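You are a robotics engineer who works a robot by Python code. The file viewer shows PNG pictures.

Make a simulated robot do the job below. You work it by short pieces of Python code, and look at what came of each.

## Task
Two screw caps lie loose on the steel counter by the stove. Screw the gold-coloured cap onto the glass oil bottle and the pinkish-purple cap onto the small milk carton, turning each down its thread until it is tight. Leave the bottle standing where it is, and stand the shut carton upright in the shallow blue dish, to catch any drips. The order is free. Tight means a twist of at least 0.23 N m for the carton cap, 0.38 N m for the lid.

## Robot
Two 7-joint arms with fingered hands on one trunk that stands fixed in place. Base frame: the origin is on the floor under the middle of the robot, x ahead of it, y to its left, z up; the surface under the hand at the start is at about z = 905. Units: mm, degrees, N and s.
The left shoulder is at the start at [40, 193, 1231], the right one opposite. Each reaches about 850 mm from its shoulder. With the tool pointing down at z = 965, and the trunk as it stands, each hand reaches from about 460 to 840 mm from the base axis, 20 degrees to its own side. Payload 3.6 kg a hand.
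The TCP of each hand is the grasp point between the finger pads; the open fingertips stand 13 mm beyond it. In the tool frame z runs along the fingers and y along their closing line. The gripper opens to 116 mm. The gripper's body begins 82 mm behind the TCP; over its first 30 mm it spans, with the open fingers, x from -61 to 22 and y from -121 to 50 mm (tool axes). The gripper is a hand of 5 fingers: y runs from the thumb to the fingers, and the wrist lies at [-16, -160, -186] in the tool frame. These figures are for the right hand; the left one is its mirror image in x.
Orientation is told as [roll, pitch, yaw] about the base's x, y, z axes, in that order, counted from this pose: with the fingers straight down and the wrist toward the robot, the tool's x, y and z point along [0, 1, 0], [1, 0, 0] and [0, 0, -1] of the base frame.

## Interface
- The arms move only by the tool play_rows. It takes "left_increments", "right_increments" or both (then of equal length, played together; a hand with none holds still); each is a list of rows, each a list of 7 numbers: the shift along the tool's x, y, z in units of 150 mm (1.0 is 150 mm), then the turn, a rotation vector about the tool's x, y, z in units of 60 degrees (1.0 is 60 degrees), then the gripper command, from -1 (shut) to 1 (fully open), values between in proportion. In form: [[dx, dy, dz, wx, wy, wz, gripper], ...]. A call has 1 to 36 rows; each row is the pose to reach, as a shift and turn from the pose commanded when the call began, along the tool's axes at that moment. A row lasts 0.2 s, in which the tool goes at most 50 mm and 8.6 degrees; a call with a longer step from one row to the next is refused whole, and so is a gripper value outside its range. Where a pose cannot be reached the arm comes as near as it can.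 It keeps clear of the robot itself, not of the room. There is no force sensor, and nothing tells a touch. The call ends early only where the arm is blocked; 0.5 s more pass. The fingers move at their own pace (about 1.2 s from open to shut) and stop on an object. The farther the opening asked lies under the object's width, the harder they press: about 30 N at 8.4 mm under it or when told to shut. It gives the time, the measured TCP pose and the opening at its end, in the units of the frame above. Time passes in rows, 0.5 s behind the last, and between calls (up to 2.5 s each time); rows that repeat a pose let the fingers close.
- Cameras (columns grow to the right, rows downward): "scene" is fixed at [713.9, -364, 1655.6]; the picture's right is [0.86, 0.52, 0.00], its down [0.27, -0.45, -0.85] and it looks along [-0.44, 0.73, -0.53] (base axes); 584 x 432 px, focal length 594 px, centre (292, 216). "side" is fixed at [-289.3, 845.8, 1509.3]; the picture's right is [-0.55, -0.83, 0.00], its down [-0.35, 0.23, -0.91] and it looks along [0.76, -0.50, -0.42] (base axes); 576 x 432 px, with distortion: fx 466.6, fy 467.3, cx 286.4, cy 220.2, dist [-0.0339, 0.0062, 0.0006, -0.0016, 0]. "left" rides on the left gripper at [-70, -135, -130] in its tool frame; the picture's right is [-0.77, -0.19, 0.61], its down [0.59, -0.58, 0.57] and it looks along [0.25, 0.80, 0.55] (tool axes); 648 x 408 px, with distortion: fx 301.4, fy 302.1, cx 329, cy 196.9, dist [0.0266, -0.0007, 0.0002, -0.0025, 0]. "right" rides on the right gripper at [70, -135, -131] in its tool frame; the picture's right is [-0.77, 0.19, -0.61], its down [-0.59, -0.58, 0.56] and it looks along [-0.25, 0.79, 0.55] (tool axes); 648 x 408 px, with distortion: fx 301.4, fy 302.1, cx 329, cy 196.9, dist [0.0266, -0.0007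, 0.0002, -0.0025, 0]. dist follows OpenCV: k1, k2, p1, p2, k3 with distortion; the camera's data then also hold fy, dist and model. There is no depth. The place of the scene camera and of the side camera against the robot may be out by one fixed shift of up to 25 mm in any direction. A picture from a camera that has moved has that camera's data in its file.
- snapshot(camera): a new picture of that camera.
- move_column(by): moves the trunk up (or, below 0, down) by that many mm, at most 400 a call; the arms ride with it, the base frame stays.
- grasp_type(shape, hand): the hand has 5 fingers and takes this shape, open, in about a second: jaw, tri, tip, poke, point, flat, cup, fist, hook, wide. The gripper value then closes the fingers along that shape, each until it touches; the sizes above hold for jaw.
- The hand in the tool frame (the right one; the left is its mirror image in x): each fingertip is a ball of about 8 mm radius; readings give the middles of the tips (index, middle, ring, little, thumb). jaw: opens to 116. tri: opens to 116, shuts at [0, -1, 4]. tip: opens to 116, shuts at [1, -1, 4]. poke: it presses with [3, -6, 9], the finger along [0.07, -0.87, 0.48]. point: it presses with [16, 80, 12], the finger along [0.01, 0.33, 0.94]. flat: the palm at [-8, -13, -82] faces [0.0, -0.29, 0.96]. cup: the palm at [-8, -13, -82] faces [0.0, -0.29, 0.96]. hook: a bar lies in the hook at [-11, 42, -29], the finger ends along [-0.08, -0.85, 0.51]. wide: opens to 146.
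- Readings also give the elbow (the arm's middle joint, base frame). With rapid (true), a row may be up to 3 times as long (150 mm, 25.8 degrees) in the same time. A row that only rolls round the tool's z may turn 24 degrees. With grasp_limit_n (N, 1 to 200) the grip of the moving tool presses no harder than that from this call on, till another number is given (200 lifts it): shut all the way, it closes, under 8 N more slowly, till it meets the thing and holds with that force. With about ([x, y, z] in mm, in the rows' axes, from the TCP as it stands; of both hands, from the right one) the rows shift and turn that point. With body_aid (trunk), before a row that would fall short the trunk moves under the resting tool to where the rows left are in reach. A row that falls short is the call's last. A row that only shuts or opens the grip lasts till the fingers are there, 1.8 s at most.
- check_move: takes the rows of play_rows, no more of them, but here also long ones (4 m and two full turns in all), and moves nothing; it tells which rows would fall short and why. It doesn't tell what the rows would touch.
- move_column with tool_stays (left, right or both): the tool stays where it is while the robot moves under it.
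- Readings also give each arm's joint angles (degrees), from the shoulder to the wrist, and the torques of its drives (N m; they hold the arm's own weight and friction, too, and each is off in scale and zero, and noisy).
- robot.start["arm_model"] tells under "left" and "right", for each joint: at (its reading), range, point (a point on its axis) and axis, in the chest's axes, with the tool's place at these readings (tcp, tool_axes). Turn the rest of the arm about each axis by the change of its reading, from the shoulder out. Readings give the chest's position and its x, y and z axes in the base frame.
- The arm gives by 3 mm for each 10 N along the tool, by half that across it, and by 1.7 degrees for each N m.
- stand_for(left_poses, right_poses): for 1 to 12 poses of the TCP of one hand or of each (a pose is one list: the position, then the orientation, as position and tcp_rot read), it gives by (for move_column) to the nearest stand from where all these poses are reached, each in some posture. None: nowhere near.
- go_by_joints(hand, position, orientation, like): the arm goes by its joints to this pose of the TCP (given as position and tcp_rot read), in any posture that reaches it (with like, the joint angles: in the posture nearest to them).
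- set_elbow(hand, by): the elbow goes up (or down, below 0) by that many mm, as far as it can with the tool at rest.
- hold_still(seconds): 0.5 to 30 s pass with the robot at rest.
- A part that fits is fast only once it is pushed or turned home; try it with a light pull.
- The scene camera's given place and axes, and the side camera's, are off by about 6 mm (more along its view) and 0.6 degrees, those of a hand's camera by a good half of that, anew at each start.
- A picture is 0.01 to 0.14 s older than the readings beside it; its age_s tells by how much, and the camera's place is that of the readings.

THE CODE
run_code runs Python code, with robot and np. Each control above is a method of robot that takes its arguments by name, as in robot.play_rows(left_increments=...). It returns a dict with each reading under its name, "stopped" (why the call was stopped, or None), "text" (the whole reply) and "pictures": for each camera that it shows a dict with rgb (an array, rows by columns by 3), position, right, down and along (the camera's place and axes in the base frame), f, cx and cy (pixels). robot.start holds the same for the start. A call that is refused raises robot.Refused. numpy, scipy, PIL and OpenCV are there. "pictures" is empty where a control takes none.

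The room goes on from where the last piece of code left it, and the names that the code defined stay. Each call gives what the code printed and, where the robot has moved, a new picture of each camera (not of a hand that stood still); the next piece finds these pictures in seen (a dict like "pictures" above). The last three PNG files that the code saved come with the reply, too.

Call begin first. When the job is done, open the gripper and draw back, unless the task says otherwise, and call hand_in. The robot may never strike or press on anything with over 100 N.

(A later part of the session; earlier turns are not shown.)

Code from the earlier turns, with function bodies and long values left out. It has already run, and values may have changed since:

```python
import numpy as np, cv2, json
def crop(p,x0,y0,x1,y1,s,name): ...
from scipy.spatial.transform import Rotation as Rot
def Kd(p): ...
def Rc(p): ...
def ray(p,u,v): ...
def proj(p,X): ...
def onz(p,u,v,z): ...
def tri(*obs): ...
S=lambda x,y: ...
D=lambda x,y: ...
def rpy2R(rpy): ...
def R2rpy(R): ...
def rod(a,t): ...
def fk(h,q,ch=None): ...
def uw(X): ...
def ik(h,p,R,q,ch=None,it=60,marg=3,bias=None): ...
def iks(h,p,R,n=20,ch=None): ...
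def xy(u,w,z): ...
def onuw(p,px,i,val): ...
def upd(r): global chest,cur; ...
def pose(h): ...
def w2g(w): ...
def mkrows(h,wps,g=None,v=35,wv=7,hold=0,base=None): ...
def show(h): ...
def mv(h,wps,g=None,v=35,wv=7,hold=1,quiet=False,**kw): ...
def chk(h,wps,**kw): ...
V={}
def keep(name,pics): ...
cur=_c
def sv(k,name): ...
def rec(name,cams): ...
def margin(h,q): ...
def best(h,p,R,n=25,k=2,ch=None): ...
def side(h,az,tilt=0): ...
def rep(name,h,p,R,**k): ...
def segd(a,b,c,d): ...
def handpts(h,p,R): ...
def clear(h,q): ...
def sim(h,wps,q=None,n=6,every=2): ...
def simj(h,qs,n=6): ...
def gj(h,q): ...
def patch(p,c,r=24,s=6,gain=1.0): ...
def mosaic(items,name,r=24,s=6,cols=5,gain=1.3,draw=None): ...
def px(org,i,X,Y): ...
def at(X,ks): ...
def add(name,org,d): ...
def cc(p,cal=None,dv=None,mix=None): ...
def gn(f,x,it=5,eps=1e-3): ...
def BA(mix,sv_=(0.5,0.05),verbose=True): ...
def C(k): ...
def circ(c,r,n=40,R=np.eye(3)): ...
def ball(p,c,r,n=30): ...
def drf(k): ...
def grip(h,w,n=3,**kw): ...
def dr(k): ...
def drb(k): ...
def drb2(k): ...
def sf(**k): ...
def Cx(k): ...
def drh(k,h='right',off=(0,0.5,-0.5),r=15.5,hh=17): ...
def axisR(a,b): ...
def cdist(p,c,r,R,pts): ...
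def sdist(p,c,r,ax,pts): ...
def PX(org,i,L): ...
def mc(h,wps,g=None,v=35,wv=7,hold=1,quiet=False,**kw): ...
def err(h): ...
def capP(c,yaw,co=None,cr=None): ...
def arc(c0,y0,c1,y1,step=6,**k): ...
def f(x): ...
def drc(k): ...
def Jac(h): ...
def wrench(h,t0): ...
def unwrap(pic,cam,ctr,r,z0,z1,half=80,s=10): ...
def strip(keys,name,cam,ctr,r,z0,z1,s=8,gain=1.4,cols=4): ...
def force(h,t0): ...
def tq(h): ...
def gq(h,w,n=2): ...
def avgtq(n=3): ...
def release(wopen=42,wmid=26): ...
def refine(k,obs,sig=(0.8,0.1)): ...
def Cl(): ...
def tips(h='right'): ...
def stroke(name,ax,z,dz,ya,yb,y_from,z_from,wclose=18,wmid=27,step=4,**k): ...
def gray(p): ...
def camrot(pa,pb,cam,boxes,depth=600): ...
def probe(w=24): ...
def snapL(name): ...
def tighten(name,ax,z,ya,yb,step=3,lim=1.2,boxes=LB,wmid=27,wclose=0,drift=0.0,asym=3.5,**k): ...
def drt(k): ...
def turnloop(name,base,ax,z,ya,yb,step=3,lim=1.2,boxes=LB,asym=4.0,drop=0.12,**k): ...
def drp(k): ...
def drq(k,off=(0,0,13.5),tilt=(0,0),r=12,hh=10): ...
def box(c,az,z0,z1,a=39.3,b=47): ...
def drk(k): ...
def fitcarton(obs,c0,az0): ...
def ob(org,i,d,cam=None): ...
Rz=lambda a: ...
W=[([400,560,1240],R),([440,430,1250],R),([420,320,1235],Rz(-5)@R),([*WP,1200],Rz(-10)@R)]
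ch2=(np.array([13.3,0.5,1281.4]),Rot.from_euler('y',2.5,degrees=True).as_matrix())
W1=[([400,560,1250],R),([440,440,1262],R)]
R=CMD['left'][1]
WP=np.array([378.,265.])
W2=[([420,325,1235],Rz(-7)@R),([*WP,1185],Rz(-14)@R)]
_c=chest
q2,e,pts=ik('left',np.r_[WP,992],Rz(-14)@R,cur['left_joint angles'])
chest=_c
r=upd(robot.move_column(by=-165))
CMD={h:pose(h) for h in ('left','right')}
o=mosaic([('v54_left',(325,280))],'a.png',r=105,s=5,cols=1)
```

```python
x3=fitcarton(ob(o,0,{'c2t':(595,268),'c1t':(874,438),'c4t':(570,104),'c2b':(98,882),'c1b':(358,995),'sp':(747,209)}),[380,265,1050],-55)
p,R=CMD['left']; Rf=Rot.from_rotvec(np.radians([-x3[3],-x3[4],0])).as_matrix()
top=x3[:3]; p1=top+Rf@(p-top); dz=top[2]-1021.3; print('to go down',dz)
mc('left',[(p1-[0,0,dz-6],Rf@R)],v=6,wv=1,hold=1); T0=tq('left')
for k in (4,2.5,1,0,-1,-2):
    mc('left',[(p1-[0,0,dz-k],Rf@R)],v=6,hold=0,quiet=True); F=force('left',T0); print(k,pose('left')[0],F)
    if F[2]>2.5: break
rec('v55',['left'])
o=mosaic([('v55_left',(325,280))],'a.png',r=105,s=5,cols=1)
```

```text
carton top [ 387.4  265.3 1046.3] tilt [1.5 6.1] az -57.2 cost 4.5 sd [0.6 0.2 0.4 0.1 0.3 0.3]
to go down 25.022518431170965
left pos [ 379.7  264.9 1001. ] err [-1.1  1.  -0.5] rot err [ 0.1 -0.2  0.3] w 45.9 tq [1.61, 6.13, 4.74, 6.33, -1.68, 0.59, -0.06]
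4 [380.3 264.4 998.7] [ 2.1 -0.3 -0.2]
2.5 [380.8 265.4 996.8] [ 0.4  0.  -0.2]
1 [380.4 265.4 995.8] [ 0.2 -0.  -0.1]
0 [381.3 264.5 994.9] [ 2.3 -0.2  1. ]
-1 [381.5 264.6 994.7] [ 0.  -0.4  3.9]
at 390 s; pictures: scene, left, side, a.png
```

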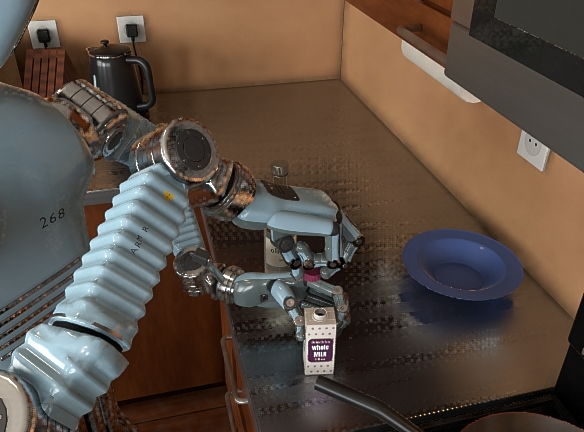

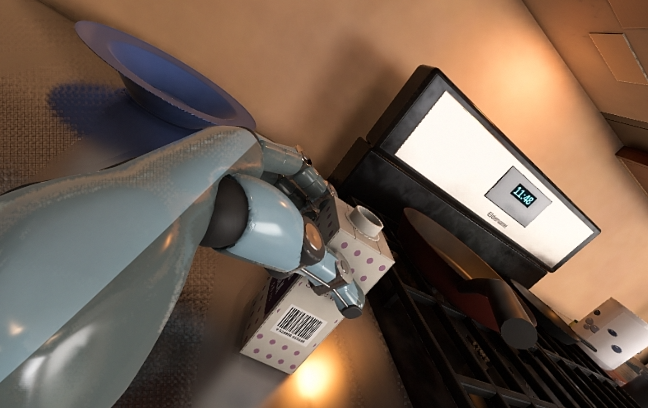

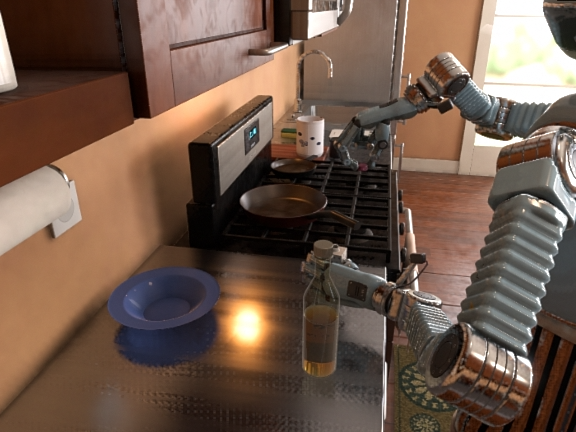

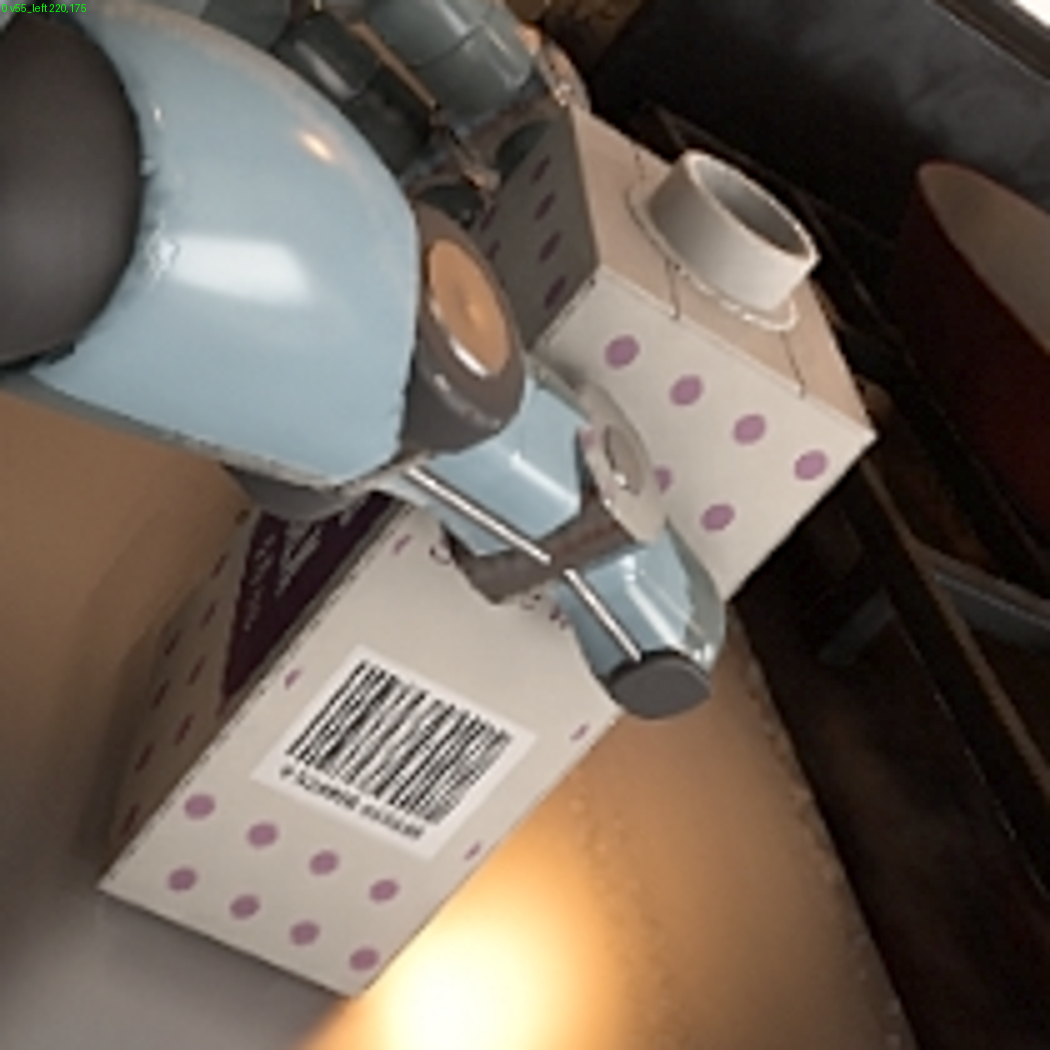

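```python
x4=fitcarton(ob(o,0,{'c2t':(599,264),'c1t':(877,435),'c4t':(572,103),'c2b':(97,885),'c1b':(357,999),'sp':(750,206)}),[385,265,1021],-55)
SP=x4[:3]+[0,0,8.5]; LK='v55_left'
W=[([405,215,1150],rpy2R([0,0,65])),(np.r_[SP[:2],1070],rpy2R([0,0,85]))]
sim('right',W,every=6)
r=robot.check_move(right_increments=mkrows('right',W+[(np.r_[SP[:2],1035],rpy2R([0,0,85])),(np.r_[SP[:2],1035],rpy2R([0,0,110])),(np.r_[SP[:2],1035],rpy2R([0,0,20]))],base=CMD['right'],v=20)); print(r['text'][:300])
mc('right',W,v=15,wv=4,hold=3); show('right'); print(tips()); rec('v56',['left','right','scene','side'])
t,R=pose('right')
o=mosaic([('v56_left',proj(Cl(),t+[0,0,-22])[0])],'a.png',r=70,s=8,cols=1,gain=1.4)
o2=mosaic([(k,proj(C(k),t+[0,0,-20])[0]) for k in ('v56_side','v56_scene','v56_right')],'b.png',r=42,s=6,cols=3)
```

```text
carton top [ 387.3  264.9 1021.3] tilt [-0.1  0.3] az -57.0 cost 3.3 sd [0.7 0.2 0.3 0.1 0.3 0.4]
[ 74.  21. -52. 110.  56. -71.  30.] e 0 elb [ 353. -205. 1227.] armbot 242 handbot 220 cab 128 lowhand 1145 lowarm 1172
-
[ 70.  14. -59.  94.  67. -57.   1.] e 0 elb [ 342. -174. 1193.] armbot 191 handbot 153 cab 188 lowhand 1065 lowarm 1138
-
every row is in reach
right fingertips at the last pose, as now bent (base frame): [[397.0, 279.0, 1029.0], [404.0, 262.0, 1029.0], [370.0, 233.0, 1088.0], [371.0, 220.0, 1096.0], [368.0, 258.0, 1030.0]]
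right pos [ 387.   263.8 1068.7] err [-0.3 -1.1 -1.3] rot err [-0.2  0.  -0. ] w 14.0 tq [15.37, 2.53, 7.4, 4.02, 0.19, 1.23, -0.06]
right [ 387.   263.8 1068.7] [ 0.   0.2 85. ] w 14.0 q [ 69.6  13.7 -58.3  94.6  67.  -57.4   1.1] elb [ 340.7 -176.  1191.9] t 393.2
tips [[9.5, 14.8, 5.4], [-8.8, 16.0, 4.9], [-0.5, -18.8, 4.0]] dx -1.3 dy -1.7 w 14.0
at 393 s; pictures: scene, right, side, a.png, b.png
```

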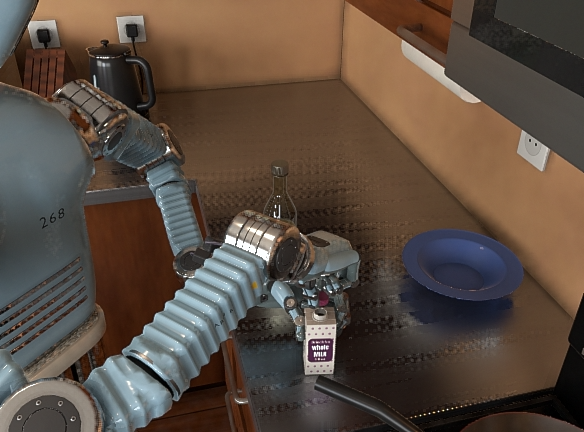

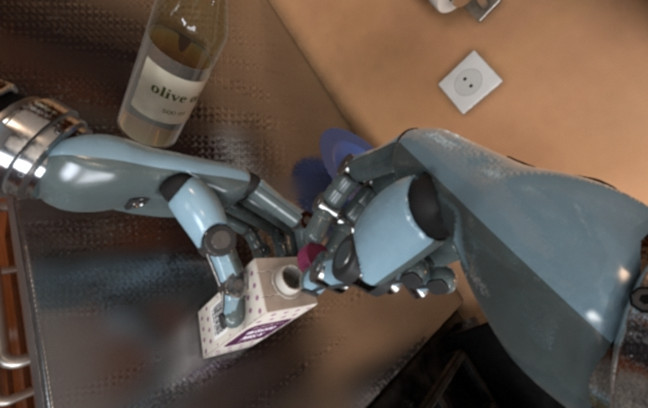

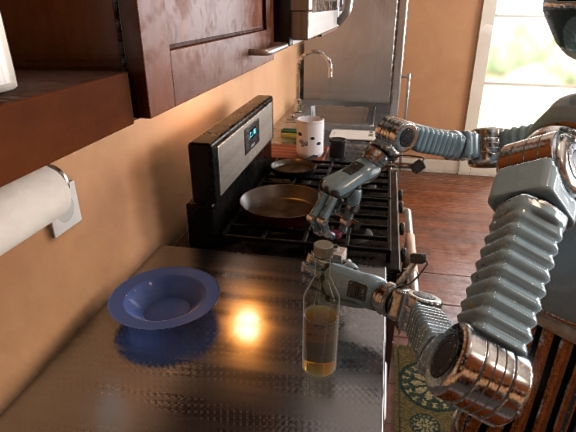

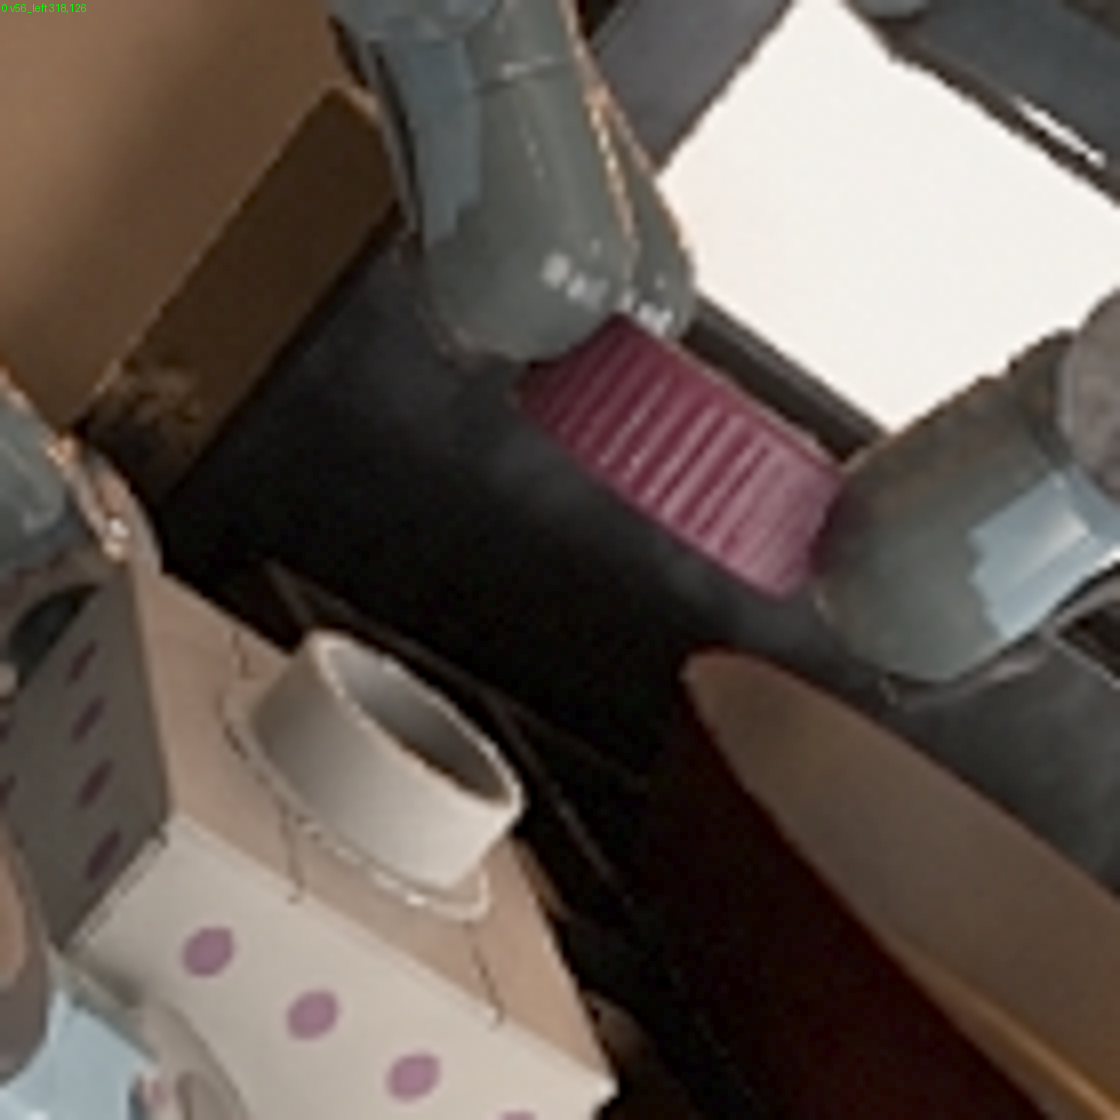

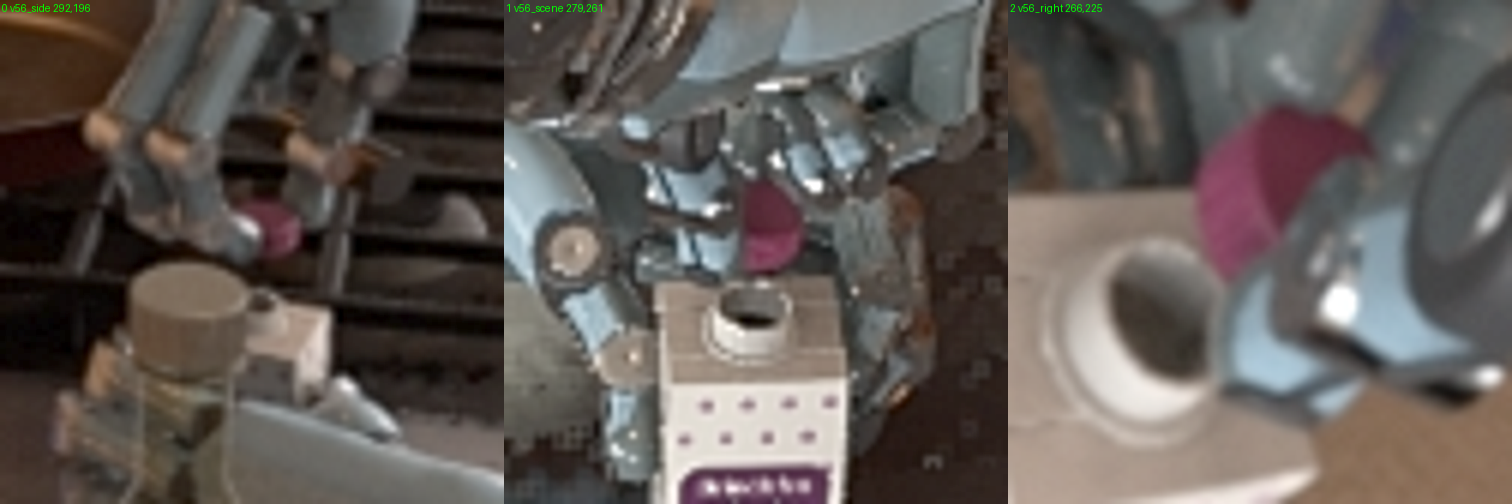

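```python
def fitpair(D,c0,sp0,r0=12.0,h0=9.0,prior=None):
    # D: list of (cam, dict(bot,top,sil,sp,spsil), shiftable)
    def f(x):
        c=x[:3]; Rr=axisR(x[3],x[4]); r=x[5]; h=x[6]; sp=x[7:10]; rs=x[10]; out=[]; j=11
        for cam,d,sh in D:
            s=np.zeros(2)
            if sh: s=x[j:j+2]; j+=2; out+=list(s/sh*0.4)
            if 'bot' in d: out+=list(cdist(cam,c,r,Rr,d['bot']+s))
            if 'top' in d: out+=list(cdist(cam,c+Rr[:,2]*h,r-0.2,Rr,d['top']+s))
            if 'sil' in d: out+=list(sdist(cam,c,r,Rr[:,2],d['sil']+s))
            if 'sp' in d: out+=list(cdist(cam,sp,rs,np.eye(3),d['sp']+s))
            if 'line' in d:
                for a,b in d['line']:
                    n=np.cross(ray(cam,*a)[1],ray(cam,*b)[1]); n/=np.linalg.norm(n); out.append(n@Rr[:,2]*np.linalg.norm(a-b))
        out+=list((sp-sp0)/1.5*0.4)
        if prior: out+=[(r-prior[0])/0.1*0.4,(h-prior[1])/0.15*0.4]
        return np.array(out)/0.4
    n=sum(1 for d in D if d[2]); s=gn(f,[*c0,0,0,r0,h0,*sp0,10.2]+[0,0]*n,8)
    x=s.x; print('cap',x[:3],'tilt',x[3:5],'r,h',x[5:7].round(2).tolist(),'spout',x[7:10],round(x[10],2),'shifts',x[11:],'cost',round(s.cost,1),'sd',np.sqrt(np.diag(s.cov))[:7]); print('offset cap-spout',x[:3]-x[7:10]); return x
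DL=dict(bot=PX(o,0,[(516,402),(560,445),(620,495),(680,540),(740,580),(785,598)]),top=PX(o,0,[(625,317),(660,347),(720,392),(780,432),(835,468)]),sil=PX(o,0,[(803,588)]),
        sp=PX(o,0,[(320,630),(380,648),(440,688),(500,750),(526,805),(490,822),(430,790),(370,738),(305,650)]),line=[PX(o,0,[(625,478),(680,408)]),PX(o,0,[(662,503),(722,420)])])
DR=dict(bot=PX(o2,2,[(1198,185),(1205,238),(1227,279)]),sil=PX(o2,2,[(1225,142)]),top=PX(o2,2,[(1280,104),(1330,118),(1254,175),(1277,228)]),sp=PX(o2,2,[(1150,236),(1110,255),(1098,295),(1115,350),(1160,388),(1200,258)]))
DS=dict(sil=PX(o2,1,[(803,228)]),top=PX(o2,1,[(765,180)]),bot=PX(o2,1,[(765,273)]),sp=PX(o2,1,[(716,307),(793,307),(755,281),(755,333)]))
xp=fitpair([(Cl(),DL,0),(C('v56_right'),DR,2),(C('v56_scene'),DS,1)],t+[0,0,-14],SP)
def drpair(k):
    p=Cx(k); x=xp; Rr=axisR(x[3],x[4]); s={'right':x[11:13],'scene':x[13:15]}.get(V[k]['cam'],np.zeros(2)) if len(x)>=15 else np.zeros(2)
    return [(proj(p,circ(x[:3],x[5],60,Rr))-s,(255,255,0)),(proj(p,circ(x[:3]+Rr[:,2]*x[6],x[5],60,Rr))-s,(0,255,0)),(proj(p,circ(x[7:10],x[10],60))-s,(255,0,0))]
mosaic([('v56_left',proj(Cl(),t+[0,0,-22])[0])],'a.png',r=70,s=6,cols=1,gain=1.4,draw=drpair)
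mosaic([(k,proj(C(k),t+[0,0,-20])[0]) for k in ('v56_side','v56_scene','v56_right')],'b.png',r=42,s=6,cols=3,draw=drpair)
print('in tool',R.T@(xp[:3]-t),'axis down in tool',np.round(R.T@-axisR(xp[3],xp[4])[:,2],3).tolist())
```

```text
cap [ 385.7  262.1 1054.3] tilt [-3.6  4. ] r,h [12.49, 9.68] spout [ 386.1  264.5 1029.7] 10.7 shifts [-1.  -0.2 -0.1  0.3] cost 38.9 sd [0.8 0.2 0.1 0.5 0.5 0.2 0.1]
offset cap-spout [-0.5 -2.4 24.6]
in tool [ 1.2 -1.8 14.4] axis down in tool [0.064, -0.065, 0.996]
at 393 s; pictures: a.png, b.png
```

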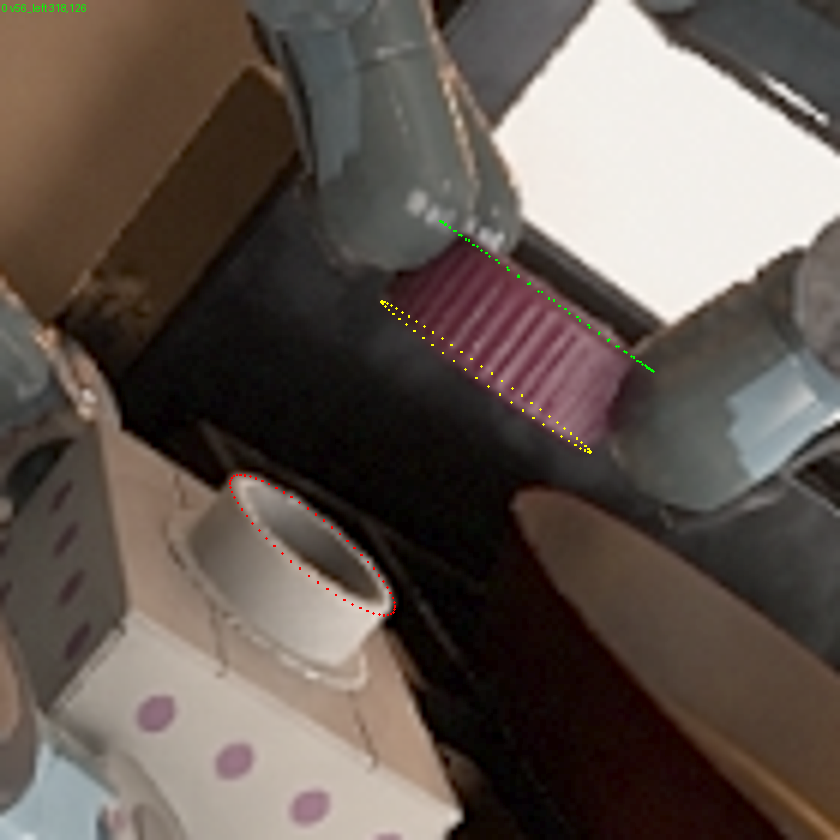

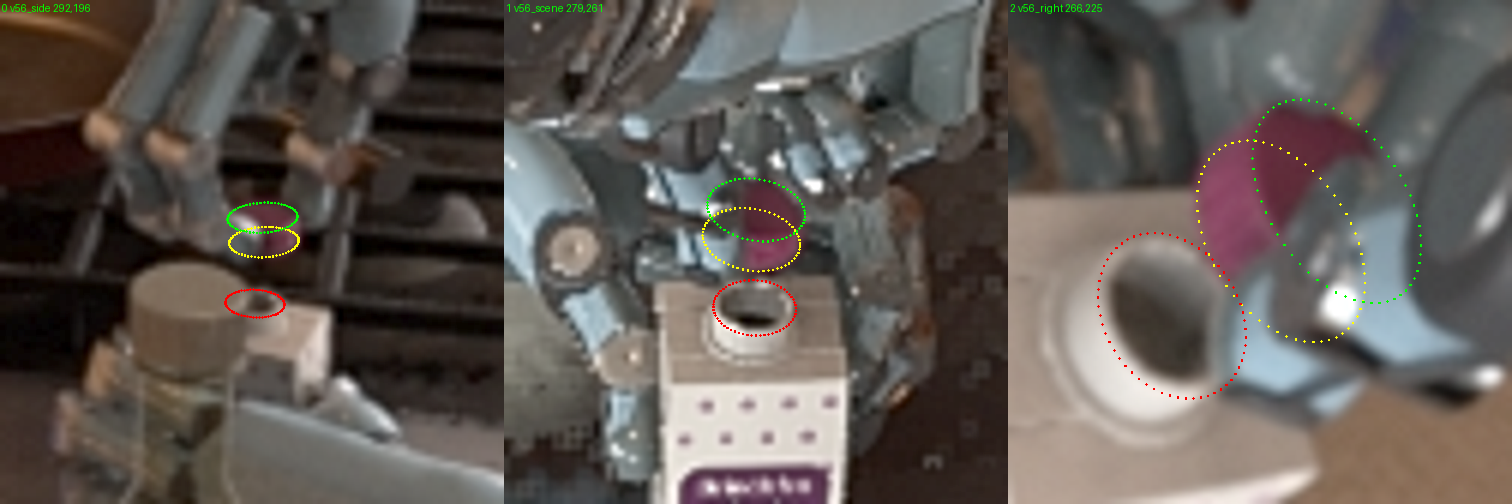

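```python
CO3=np.array([1.0,-1.6,14.4]); CR3=axisR(3.7,3.7); K3=dict(co=CO3,cr=CR3)
cc_=CMD['right'][0]+CMD['right'][1]@CO3; OFF=cc_-xp[:3]; SPT=xp[7:10].copy(); AX=(SPT+OFF)[:2]; ZT=SPT[2]+OFF[2]; print(OFF,AX,ZT)
for y in (10,20,30,100,110,120):
    r=robot.check_move(right_increments=mkrows('right',[capP(np.r_[AX,ZT+4],85,**K3)]+arc(np.r_[AX,ZT-6],85,np.r_[AX,ZT-6],y,step=5,**K3),base=CMD['right'])); print(y,r['text'].split('\n')[0][:110])
mc('right',[capP(np.r_[AX,ZT+12],92,**K3),capP(np.r_[AX,ZT+4],100,**K3)],v=6,wv=3,hold=3); show('right'); print(tips()); rec('v57',['left','right','scene','side'])
xp[:5]=[*SPT[:2],SPT[2]+4,0,0]
cv_=SPT+[0,0,5]
o=mosaic([('v57_left',proj(Cl(),cv_)[0])],'a.png',r=50,s=10,cols=1,gain=1.4,draw=drpair)
o2=mosaic([(k,proj(C(k),cv_)[0]) for k in ('v57_side','v57_scene','v57_right')],'b.png',r=36,s=7,cols=3,draw=drpair)
```

```text
[0.5 1.3 1.3] [386.7 265.9] 1031.0387203482878
10 every row is in reach
20 every row is in reach
30 every row is in reach
100 every row is in reach
110 every row is in reach
120 every row is in reach
right pos [ 385.4  265.8 1046.8] err [-1.2 -0.7 -2.7] rot err [-0.2  0.2 -0.1] w 14.0 tq [15.2, 2.35, 6.64, 4.32, 0.73, 1.18, -0.04]
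right [ 385.4  265.8 1046.8] [ -3.5  -3.5 100. ] w 14.0 q [ 67.   13.  -58.1  87.1  82.  -53.6 -27.7] elb [ 337.3 -176.1 1176.6] t 395.1
tips [[9.5, 14.8, 5.4], [-8.8, 16.0, 4.9], [-0.5, -18.8, 4.0]] dx -1.3 dy -1.7 w 14.0
at 395 s; pictures: scene, right, side, a.png, b.png
```

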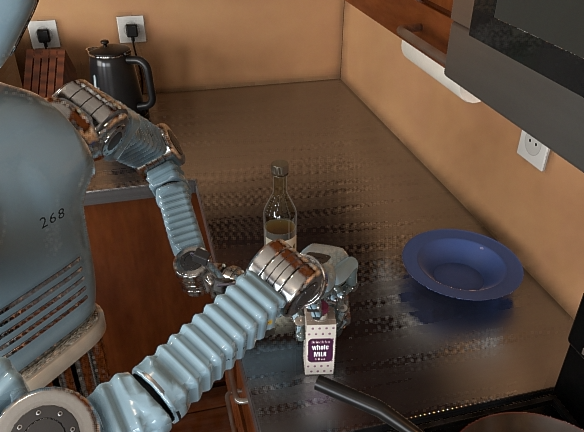

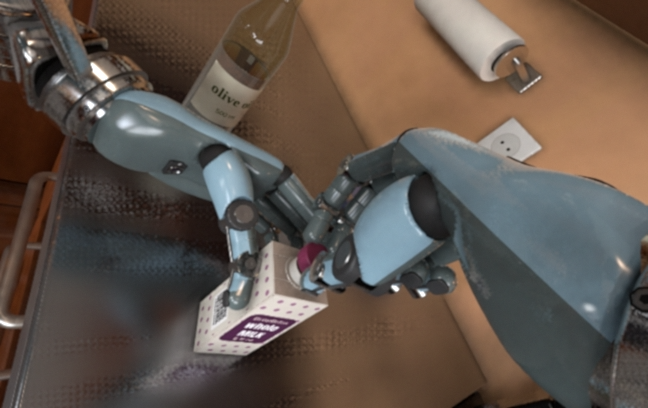

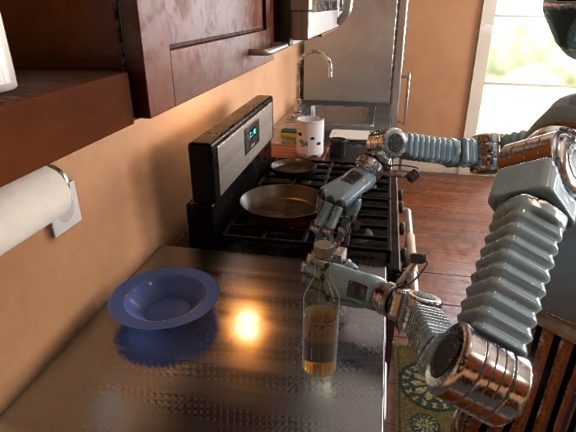

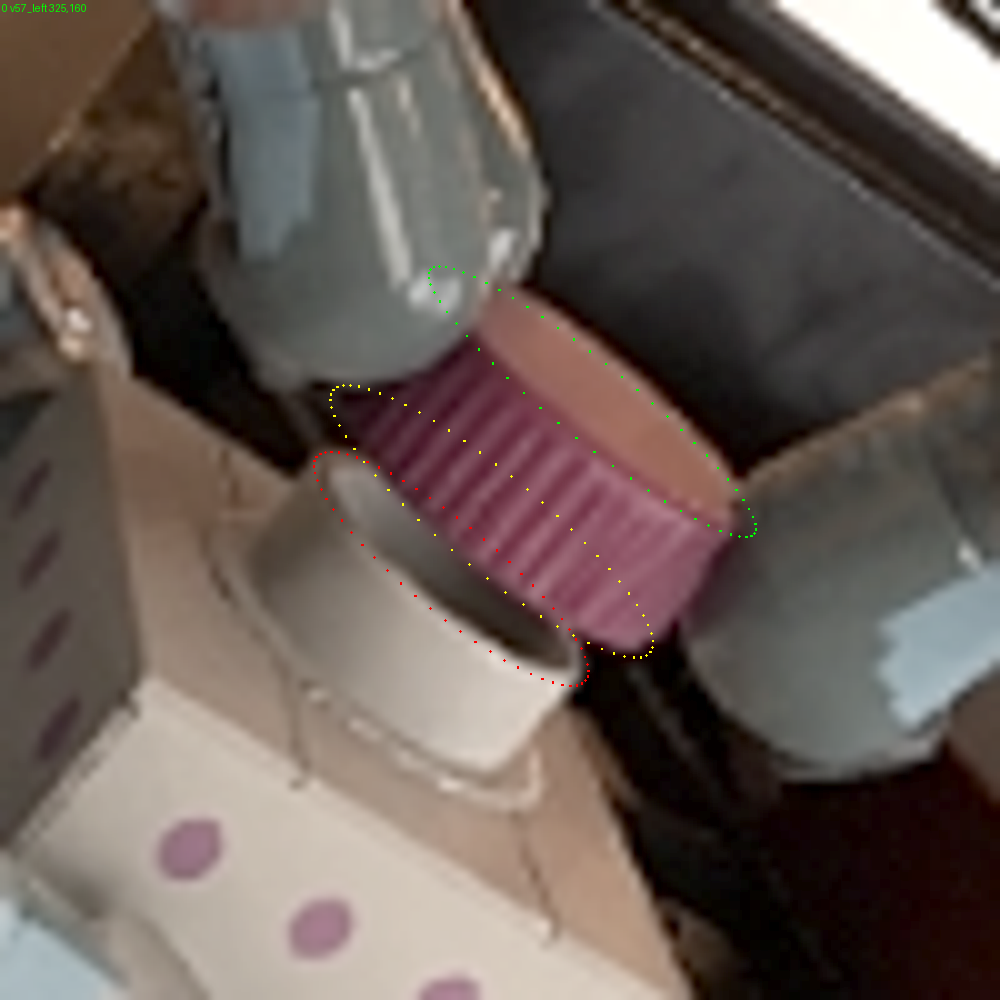

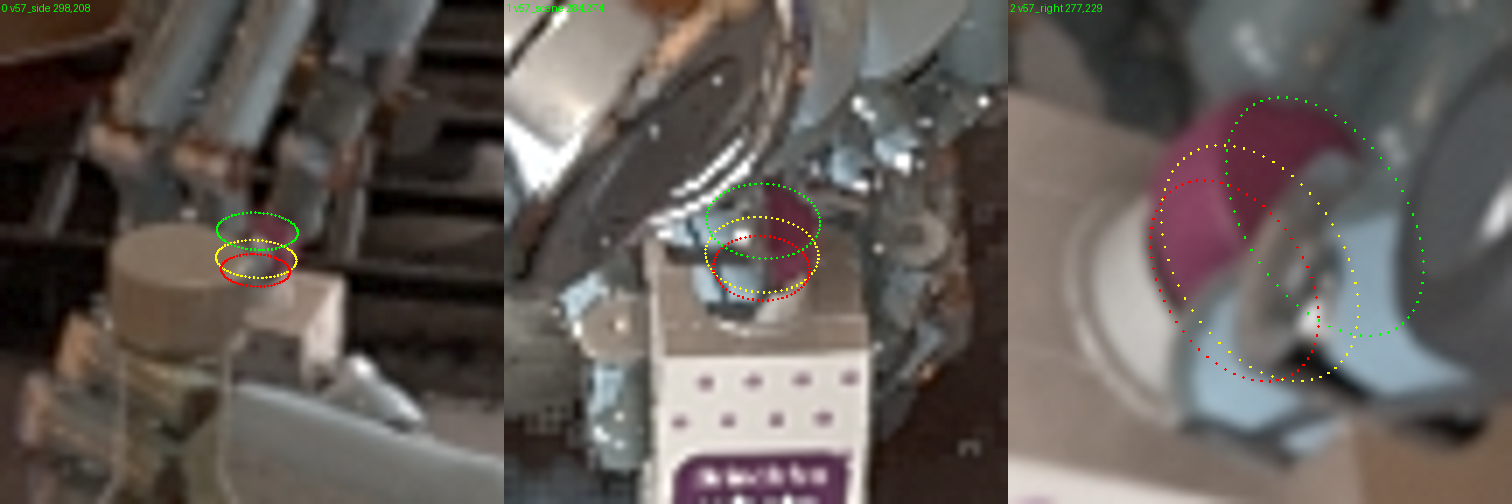

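```python
cam=C('v57_right')
capb=PX(o2,2,[(1148,205),(1155,255),(1182,302)]); caps=PX(o2,2,[(1182,142)]); capt=PX(o2,2,[(1250,98),(1310,112)])
spb=PX(o2,2,[(1096,265),(1105,310),(1130,355),(1163,392)]); sps=PX(o2,2,[(1120,217)])
def f(x):
    s=x[:2]; c=np.r_[SPT[:2]+[x[2],0],SPT[2]+4]; b=np.r_[SPT[:2],1021.6]
    return np.r_[cdist(cam,c,12.4,np.eye(3),capb+s),sdist(cam,c,12.4,np.array([0,0,1.]),caps+s),cdist(cam,c+[0,0,9.6],12.2,np.eye(3),capt+s),cdist(cam,b,10.7,np.eye(3),spb+s),sdist(cam,b,10.7,np.array([0,0,1.]),sps+s)]/0.4
s=gn(f,[0,0,0],5); print(s.x,s.cost,np.sqrt(np.diag(s.cov)),s.r)
sh=s.x[:2]
def d2(k): return [(proj(cam,circ(np.r_[SPT[:2],z],r,60))-sh,col) for z,r,col in ((1021.6,10.7,(255,0,0)),(SPT[2],10.7,(255,0,0)),(SPT[2]+4,12.4,(255,255,0)),(SPT[2]+13.6,12.4,(0,255,0)))]
mosaic([('v57_right',proj(cam,cv_)[0])],'b.png',r=36,s=10,cols=1,draw=d2);
```

```text
[-0.4  0.5 -0.9] 22.242541949860836 [0.2 0.3 0.3] [ 1.3  1.9  0.8 -0.1 -1.5 -4.2 -0.1 -2.  -3.1 -1.9  1.2]
at 395 s; pictures: b.png
```

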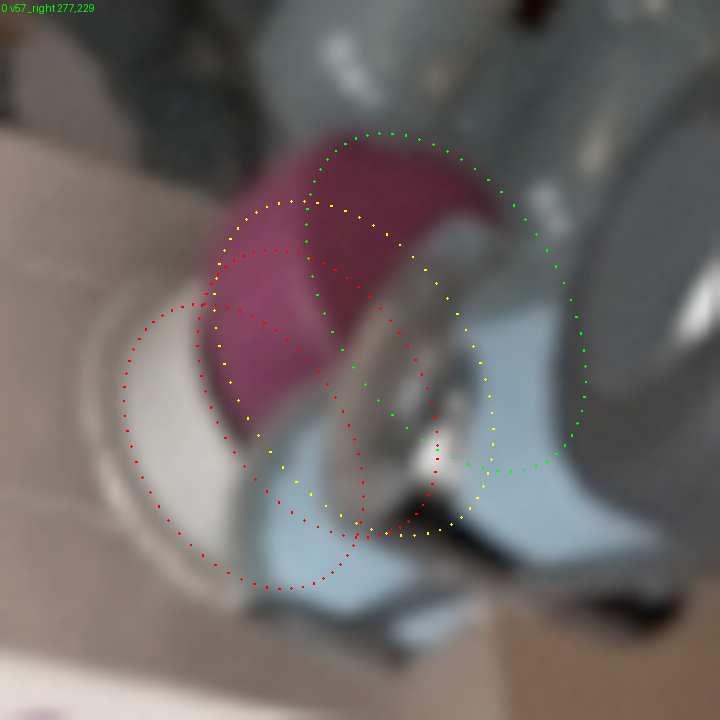

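```python
AX=AX+[0.9,0]
mc('right',[capP(np.r_[AX,ZT+2],100,**K3)],v=3,hold=1); T0=tq('right'); rec('e0',['left']); ks=['e0_left']
for dz in (0.5,-1,-2.5,-4,-5.5):
    mc('right',[capP(np.r_[AX,ZT+dz],100,**K3)],hold=0,quiet=True); F=force('right',T0); print(dz,pose('right')[0],'F',F,np.round(tq('right')-T0,2).tolist()); rec(f'e{dz}',['left']); ks.append(f'e{dz}_left')
    if F[2]>3: break
strip(ks,'a.png',Cl(),SPT,12.4,1016,1046,s=12,cols=3)
o=mosaic([(ks[-1],proj(Cl(),cv_)[0])],'b.png',r=50,s=8,cols=1,gain=1.4)
```

```text
right pos [ 385.3  267.1 1046.3] err [-2.2  0.6 -1.2] rot err [-0.2  0.2 -0.1] w 14.0 tq [14.62, 2.13, 7.08, 4.28, 0.88, 1.24, -0.12]
0.5 [ 385.9  265.8 1045.7] F [-0.7  0.9 -0.6] [0.23, 1.09, -0.17, 0.03, -0.16, 0.06, 0.04]
-1 [ 385.8  266.7 1044.2] F [ 0.  -0.5  0.6] [-0.15, -0.24, -0.15, 0.06, -0.04, -0.01, -0.04]
-2.5 [ 386.3  266.8 1041.6] F [-0.2 -0.9  1.1] [0.03, -0.21, -0.51, -0.16, -0.14, -0.02, 0.03]
-4 [ 387.   266.9 1040.5] F [-0.9 -1.6 -0. ] [0.46, -0.21, 0.09, 0.25, -0.23, 0.35, 0.0]
-5.5 [ 386.8  267.1 1040. ] F [-1.3 -1.1  0.9] [0.33, -0.01, -0.01, -0.58, -0.32, 0.11, -0.01]
at 398 s; pictures: scene, right, side, a.png, b.png
```

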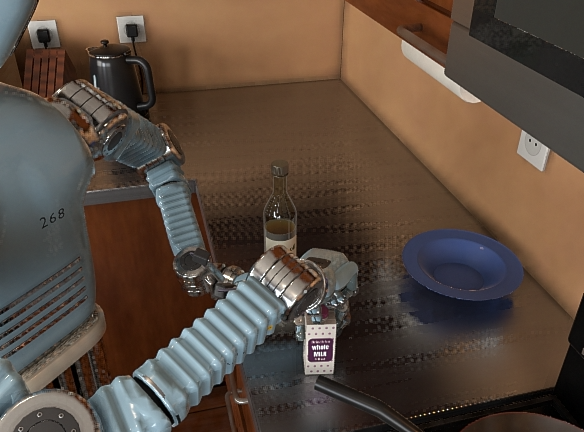

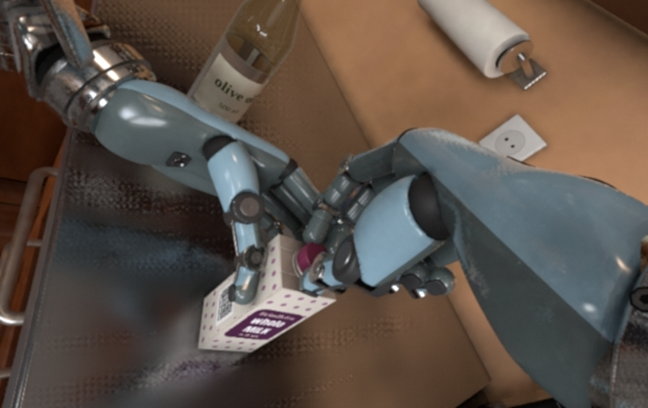

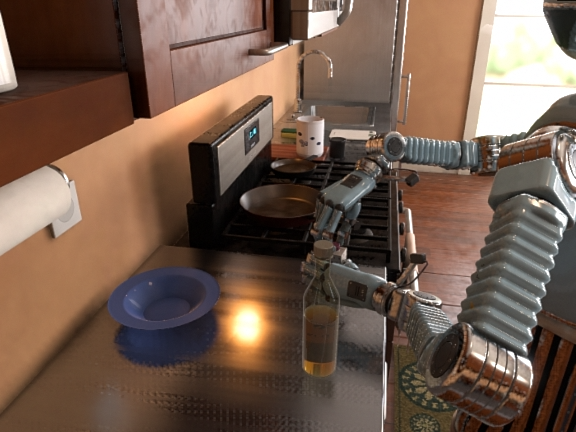

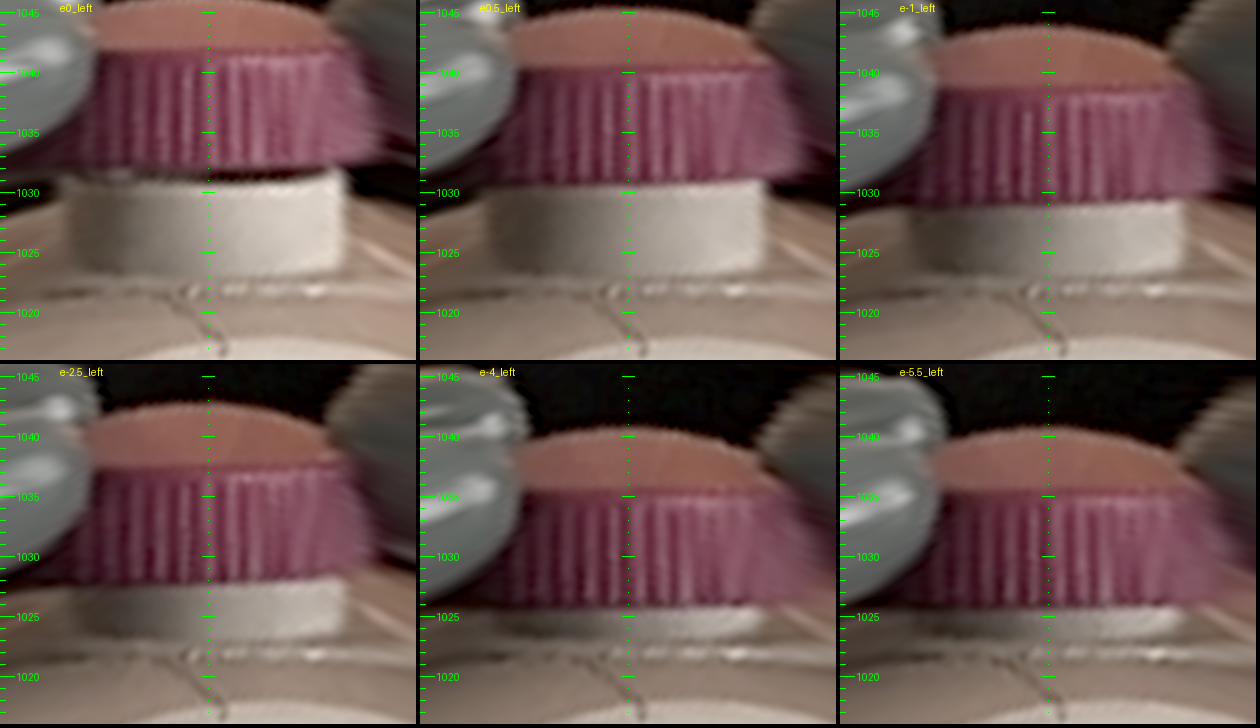

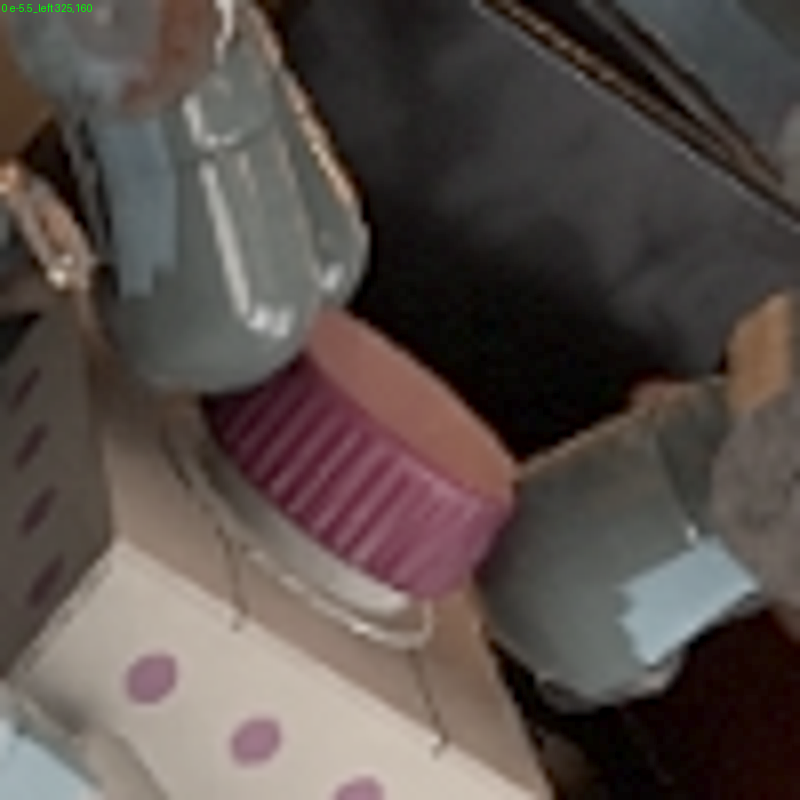

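```python
ks=['e-5.5_left']; zc=ZT-5.5; y=100
for y1 in (76,52,28):
    mc('right',arc(np.r_[AX,zc],y,np.r_[AX,zc-0.2],y1,step=4,**K3),hold=1); zc-=0.2; y=y1; rec(f'f{y}',['left']); ks.append(f'f{y}_left'); print(tips())
show('right')
strip(ks,'a.png',Cl(),SPT,12.4,1016,1046,s=10,cols=4)
o=mosaic([(k,proj(Cl(),cv_)[0]) for k in ks[1:]],'b.png',r=60,s=4,cols=3,gain=1.4)
```

```text
right pos [ 387.2  267.  1038.2] err [-0.6  0.5 -1.6] rot err [-0.1  0.2  0.3] w 14.0 tq [14.65, 1.85, 6.74, 3.66, -0.44, 1.1, -0.15]
tips [[9.5, 14.8, 5.4], [-8.3, 15.0, 4.9], [-1.2, -18.6, 3.7]] dx -0.2 dy -1.9 w 14.0
right pos [ 387.3  266.9 1037.9] err [-0.7  0.6 -1.7] rot err [-0.2 -0.1 -0.1] w 14.0 tq [11.82, 0.3, 5.99, 4.47, -0.93, 0.74, -0.06]
tips [[9.5, 14.8, 5.4], [-8.3, 15.0, 4.9], [-1.2, -18.6, 3.7]] dx -0.2 dy -1.9 w 14.0
right pos [ 385.8  264.7 1039.8] err [-2.4 -1.4  0.4] rot err [-0.4 -0.   0.1] w 13.9 tq [11.0, 0.86, 5.99, 4.07, -1.22, 0.09, -0.25]
tips [[9.5, 14.8, 5.4], [-8.3, 15.0, 4.9], [-1.2, -18.6, 3.7]] dx -0.2 dy -1.9 w 13.9
right [ 385.8  264.7 1039.8] [-4.1 -3.5 28.2] w 13.9 q [ 61.7  -4.7 -67.8 101.5   6.4 -96.   64.9] elb [ 294.4  -90.3 1133.5] t 402.8
at 403 s; pictures: scene, right, side, a.png, b.png
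```

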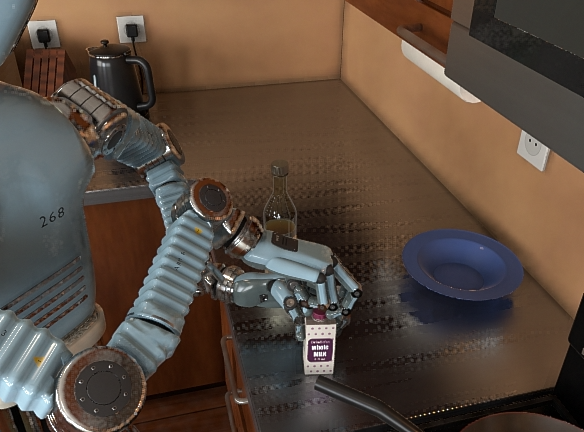

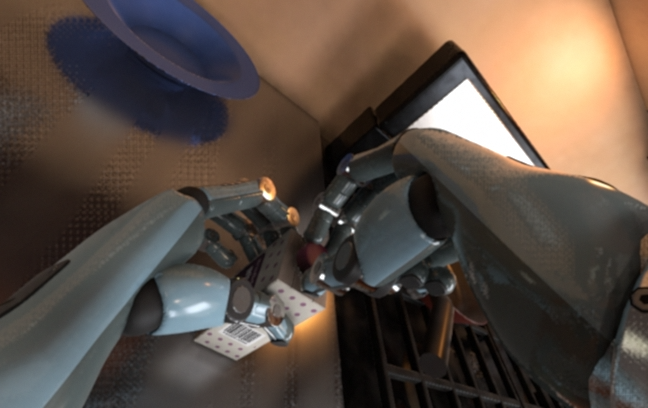

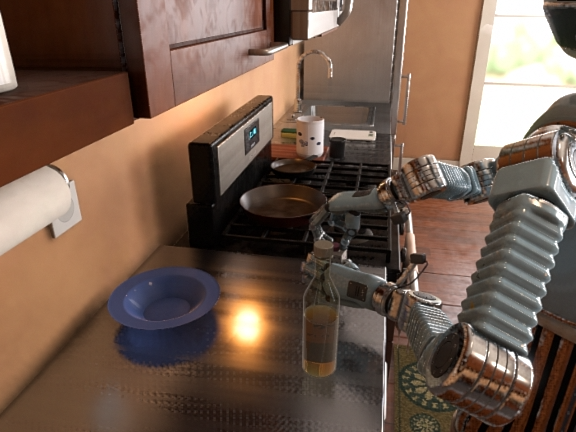

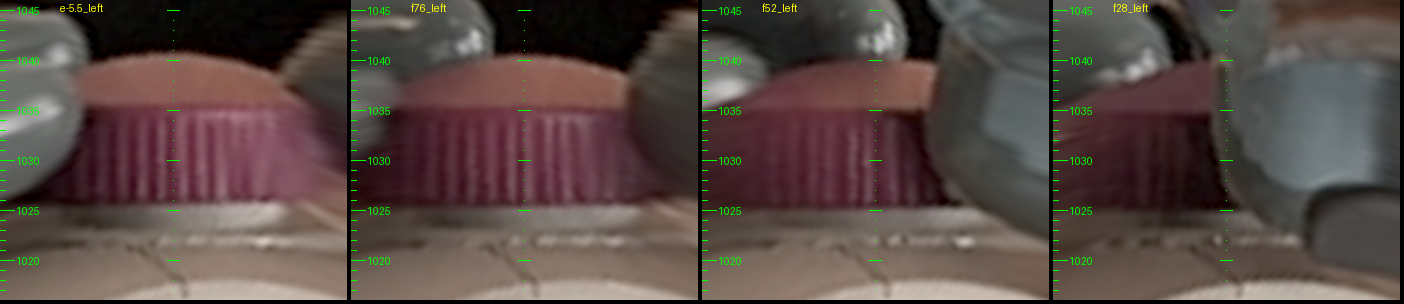

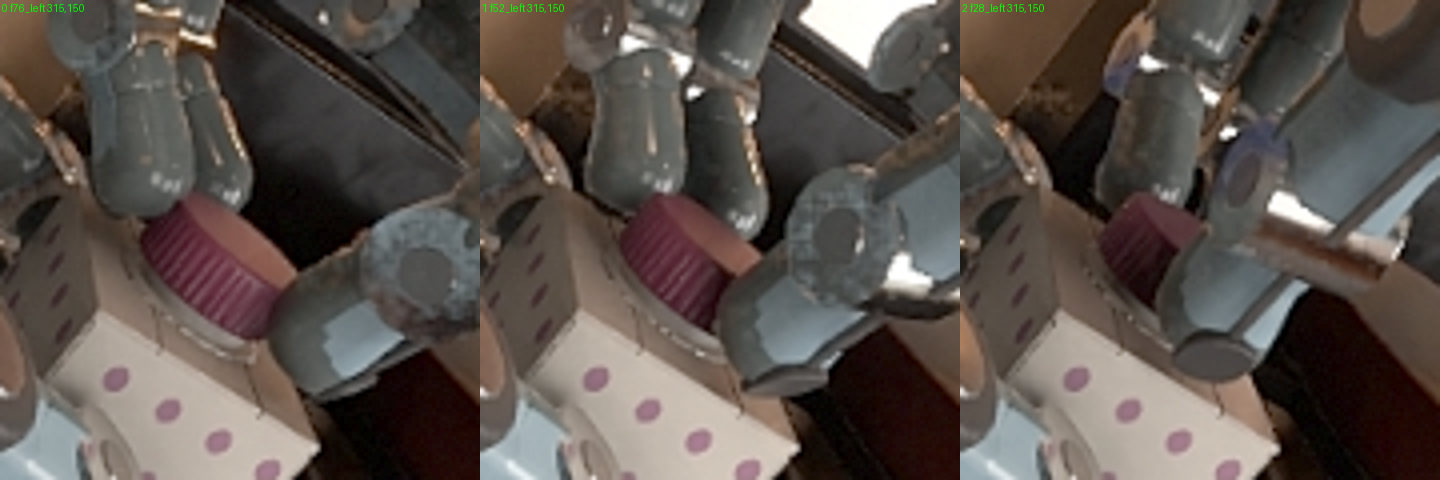

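```python
K4=dict(co=np.array([0.5,-0.3,0.]),cr=np.eye(3))
gq('right',24,1); gq('right',34,2); rec('g1',['left'])
mc('right',[capP(np.r_[AX,1040],28,**K4)],hold=0,quiet=True)
mc('right',arc(np.r_[AX,1040],28,np.r_[AX,1037.7],105,step=7,**K4),hold=1); T0=tq('right'); rec('g2',['left'])
gq('right',24,2); gq('right',18,2); print(tips()); gq('right',13,2); print(tips(),force('right',T0)); rec('g3',['left','right'])
o=mosaic([(k,proj(Cl(),cv_)[0]) for k in ('g1_left','g2_left','g3_left')],'b.png',r=60,s=4,cols=3,gain=1.4)
strip(['g1_left','g2_left','g3_left'],'a.png',Cl(),SPT,12.4,1016,1046,s=10,cols=4)
```

```text
right pos [ 386.1  265.9 1036.5] err [-1.9 -0.4 -1.2] rot err [-0.3 -0.1 -0. ] w 34.4 tq [14.98, 2.53, 7.05, 4.04, 1.1, 0.92, -0.08]
tips [[9.4, 17.3, 5.1], [-8.3, 16.1, 4.2], [-1.2, -17.9, 6.0]] dx 1.3 dy -0.6 w 10.0
tips [[9.1, 15.4, 4.1], [-10.1, 15.2, 3.8], [-0.9, -16.6, 4.9]] dx 0.2 dy -0.7 w 19.0 [-0.1  0.7 -2.1]
at 413 s; pictures: scene, right, left, side, b.png, a.png
```

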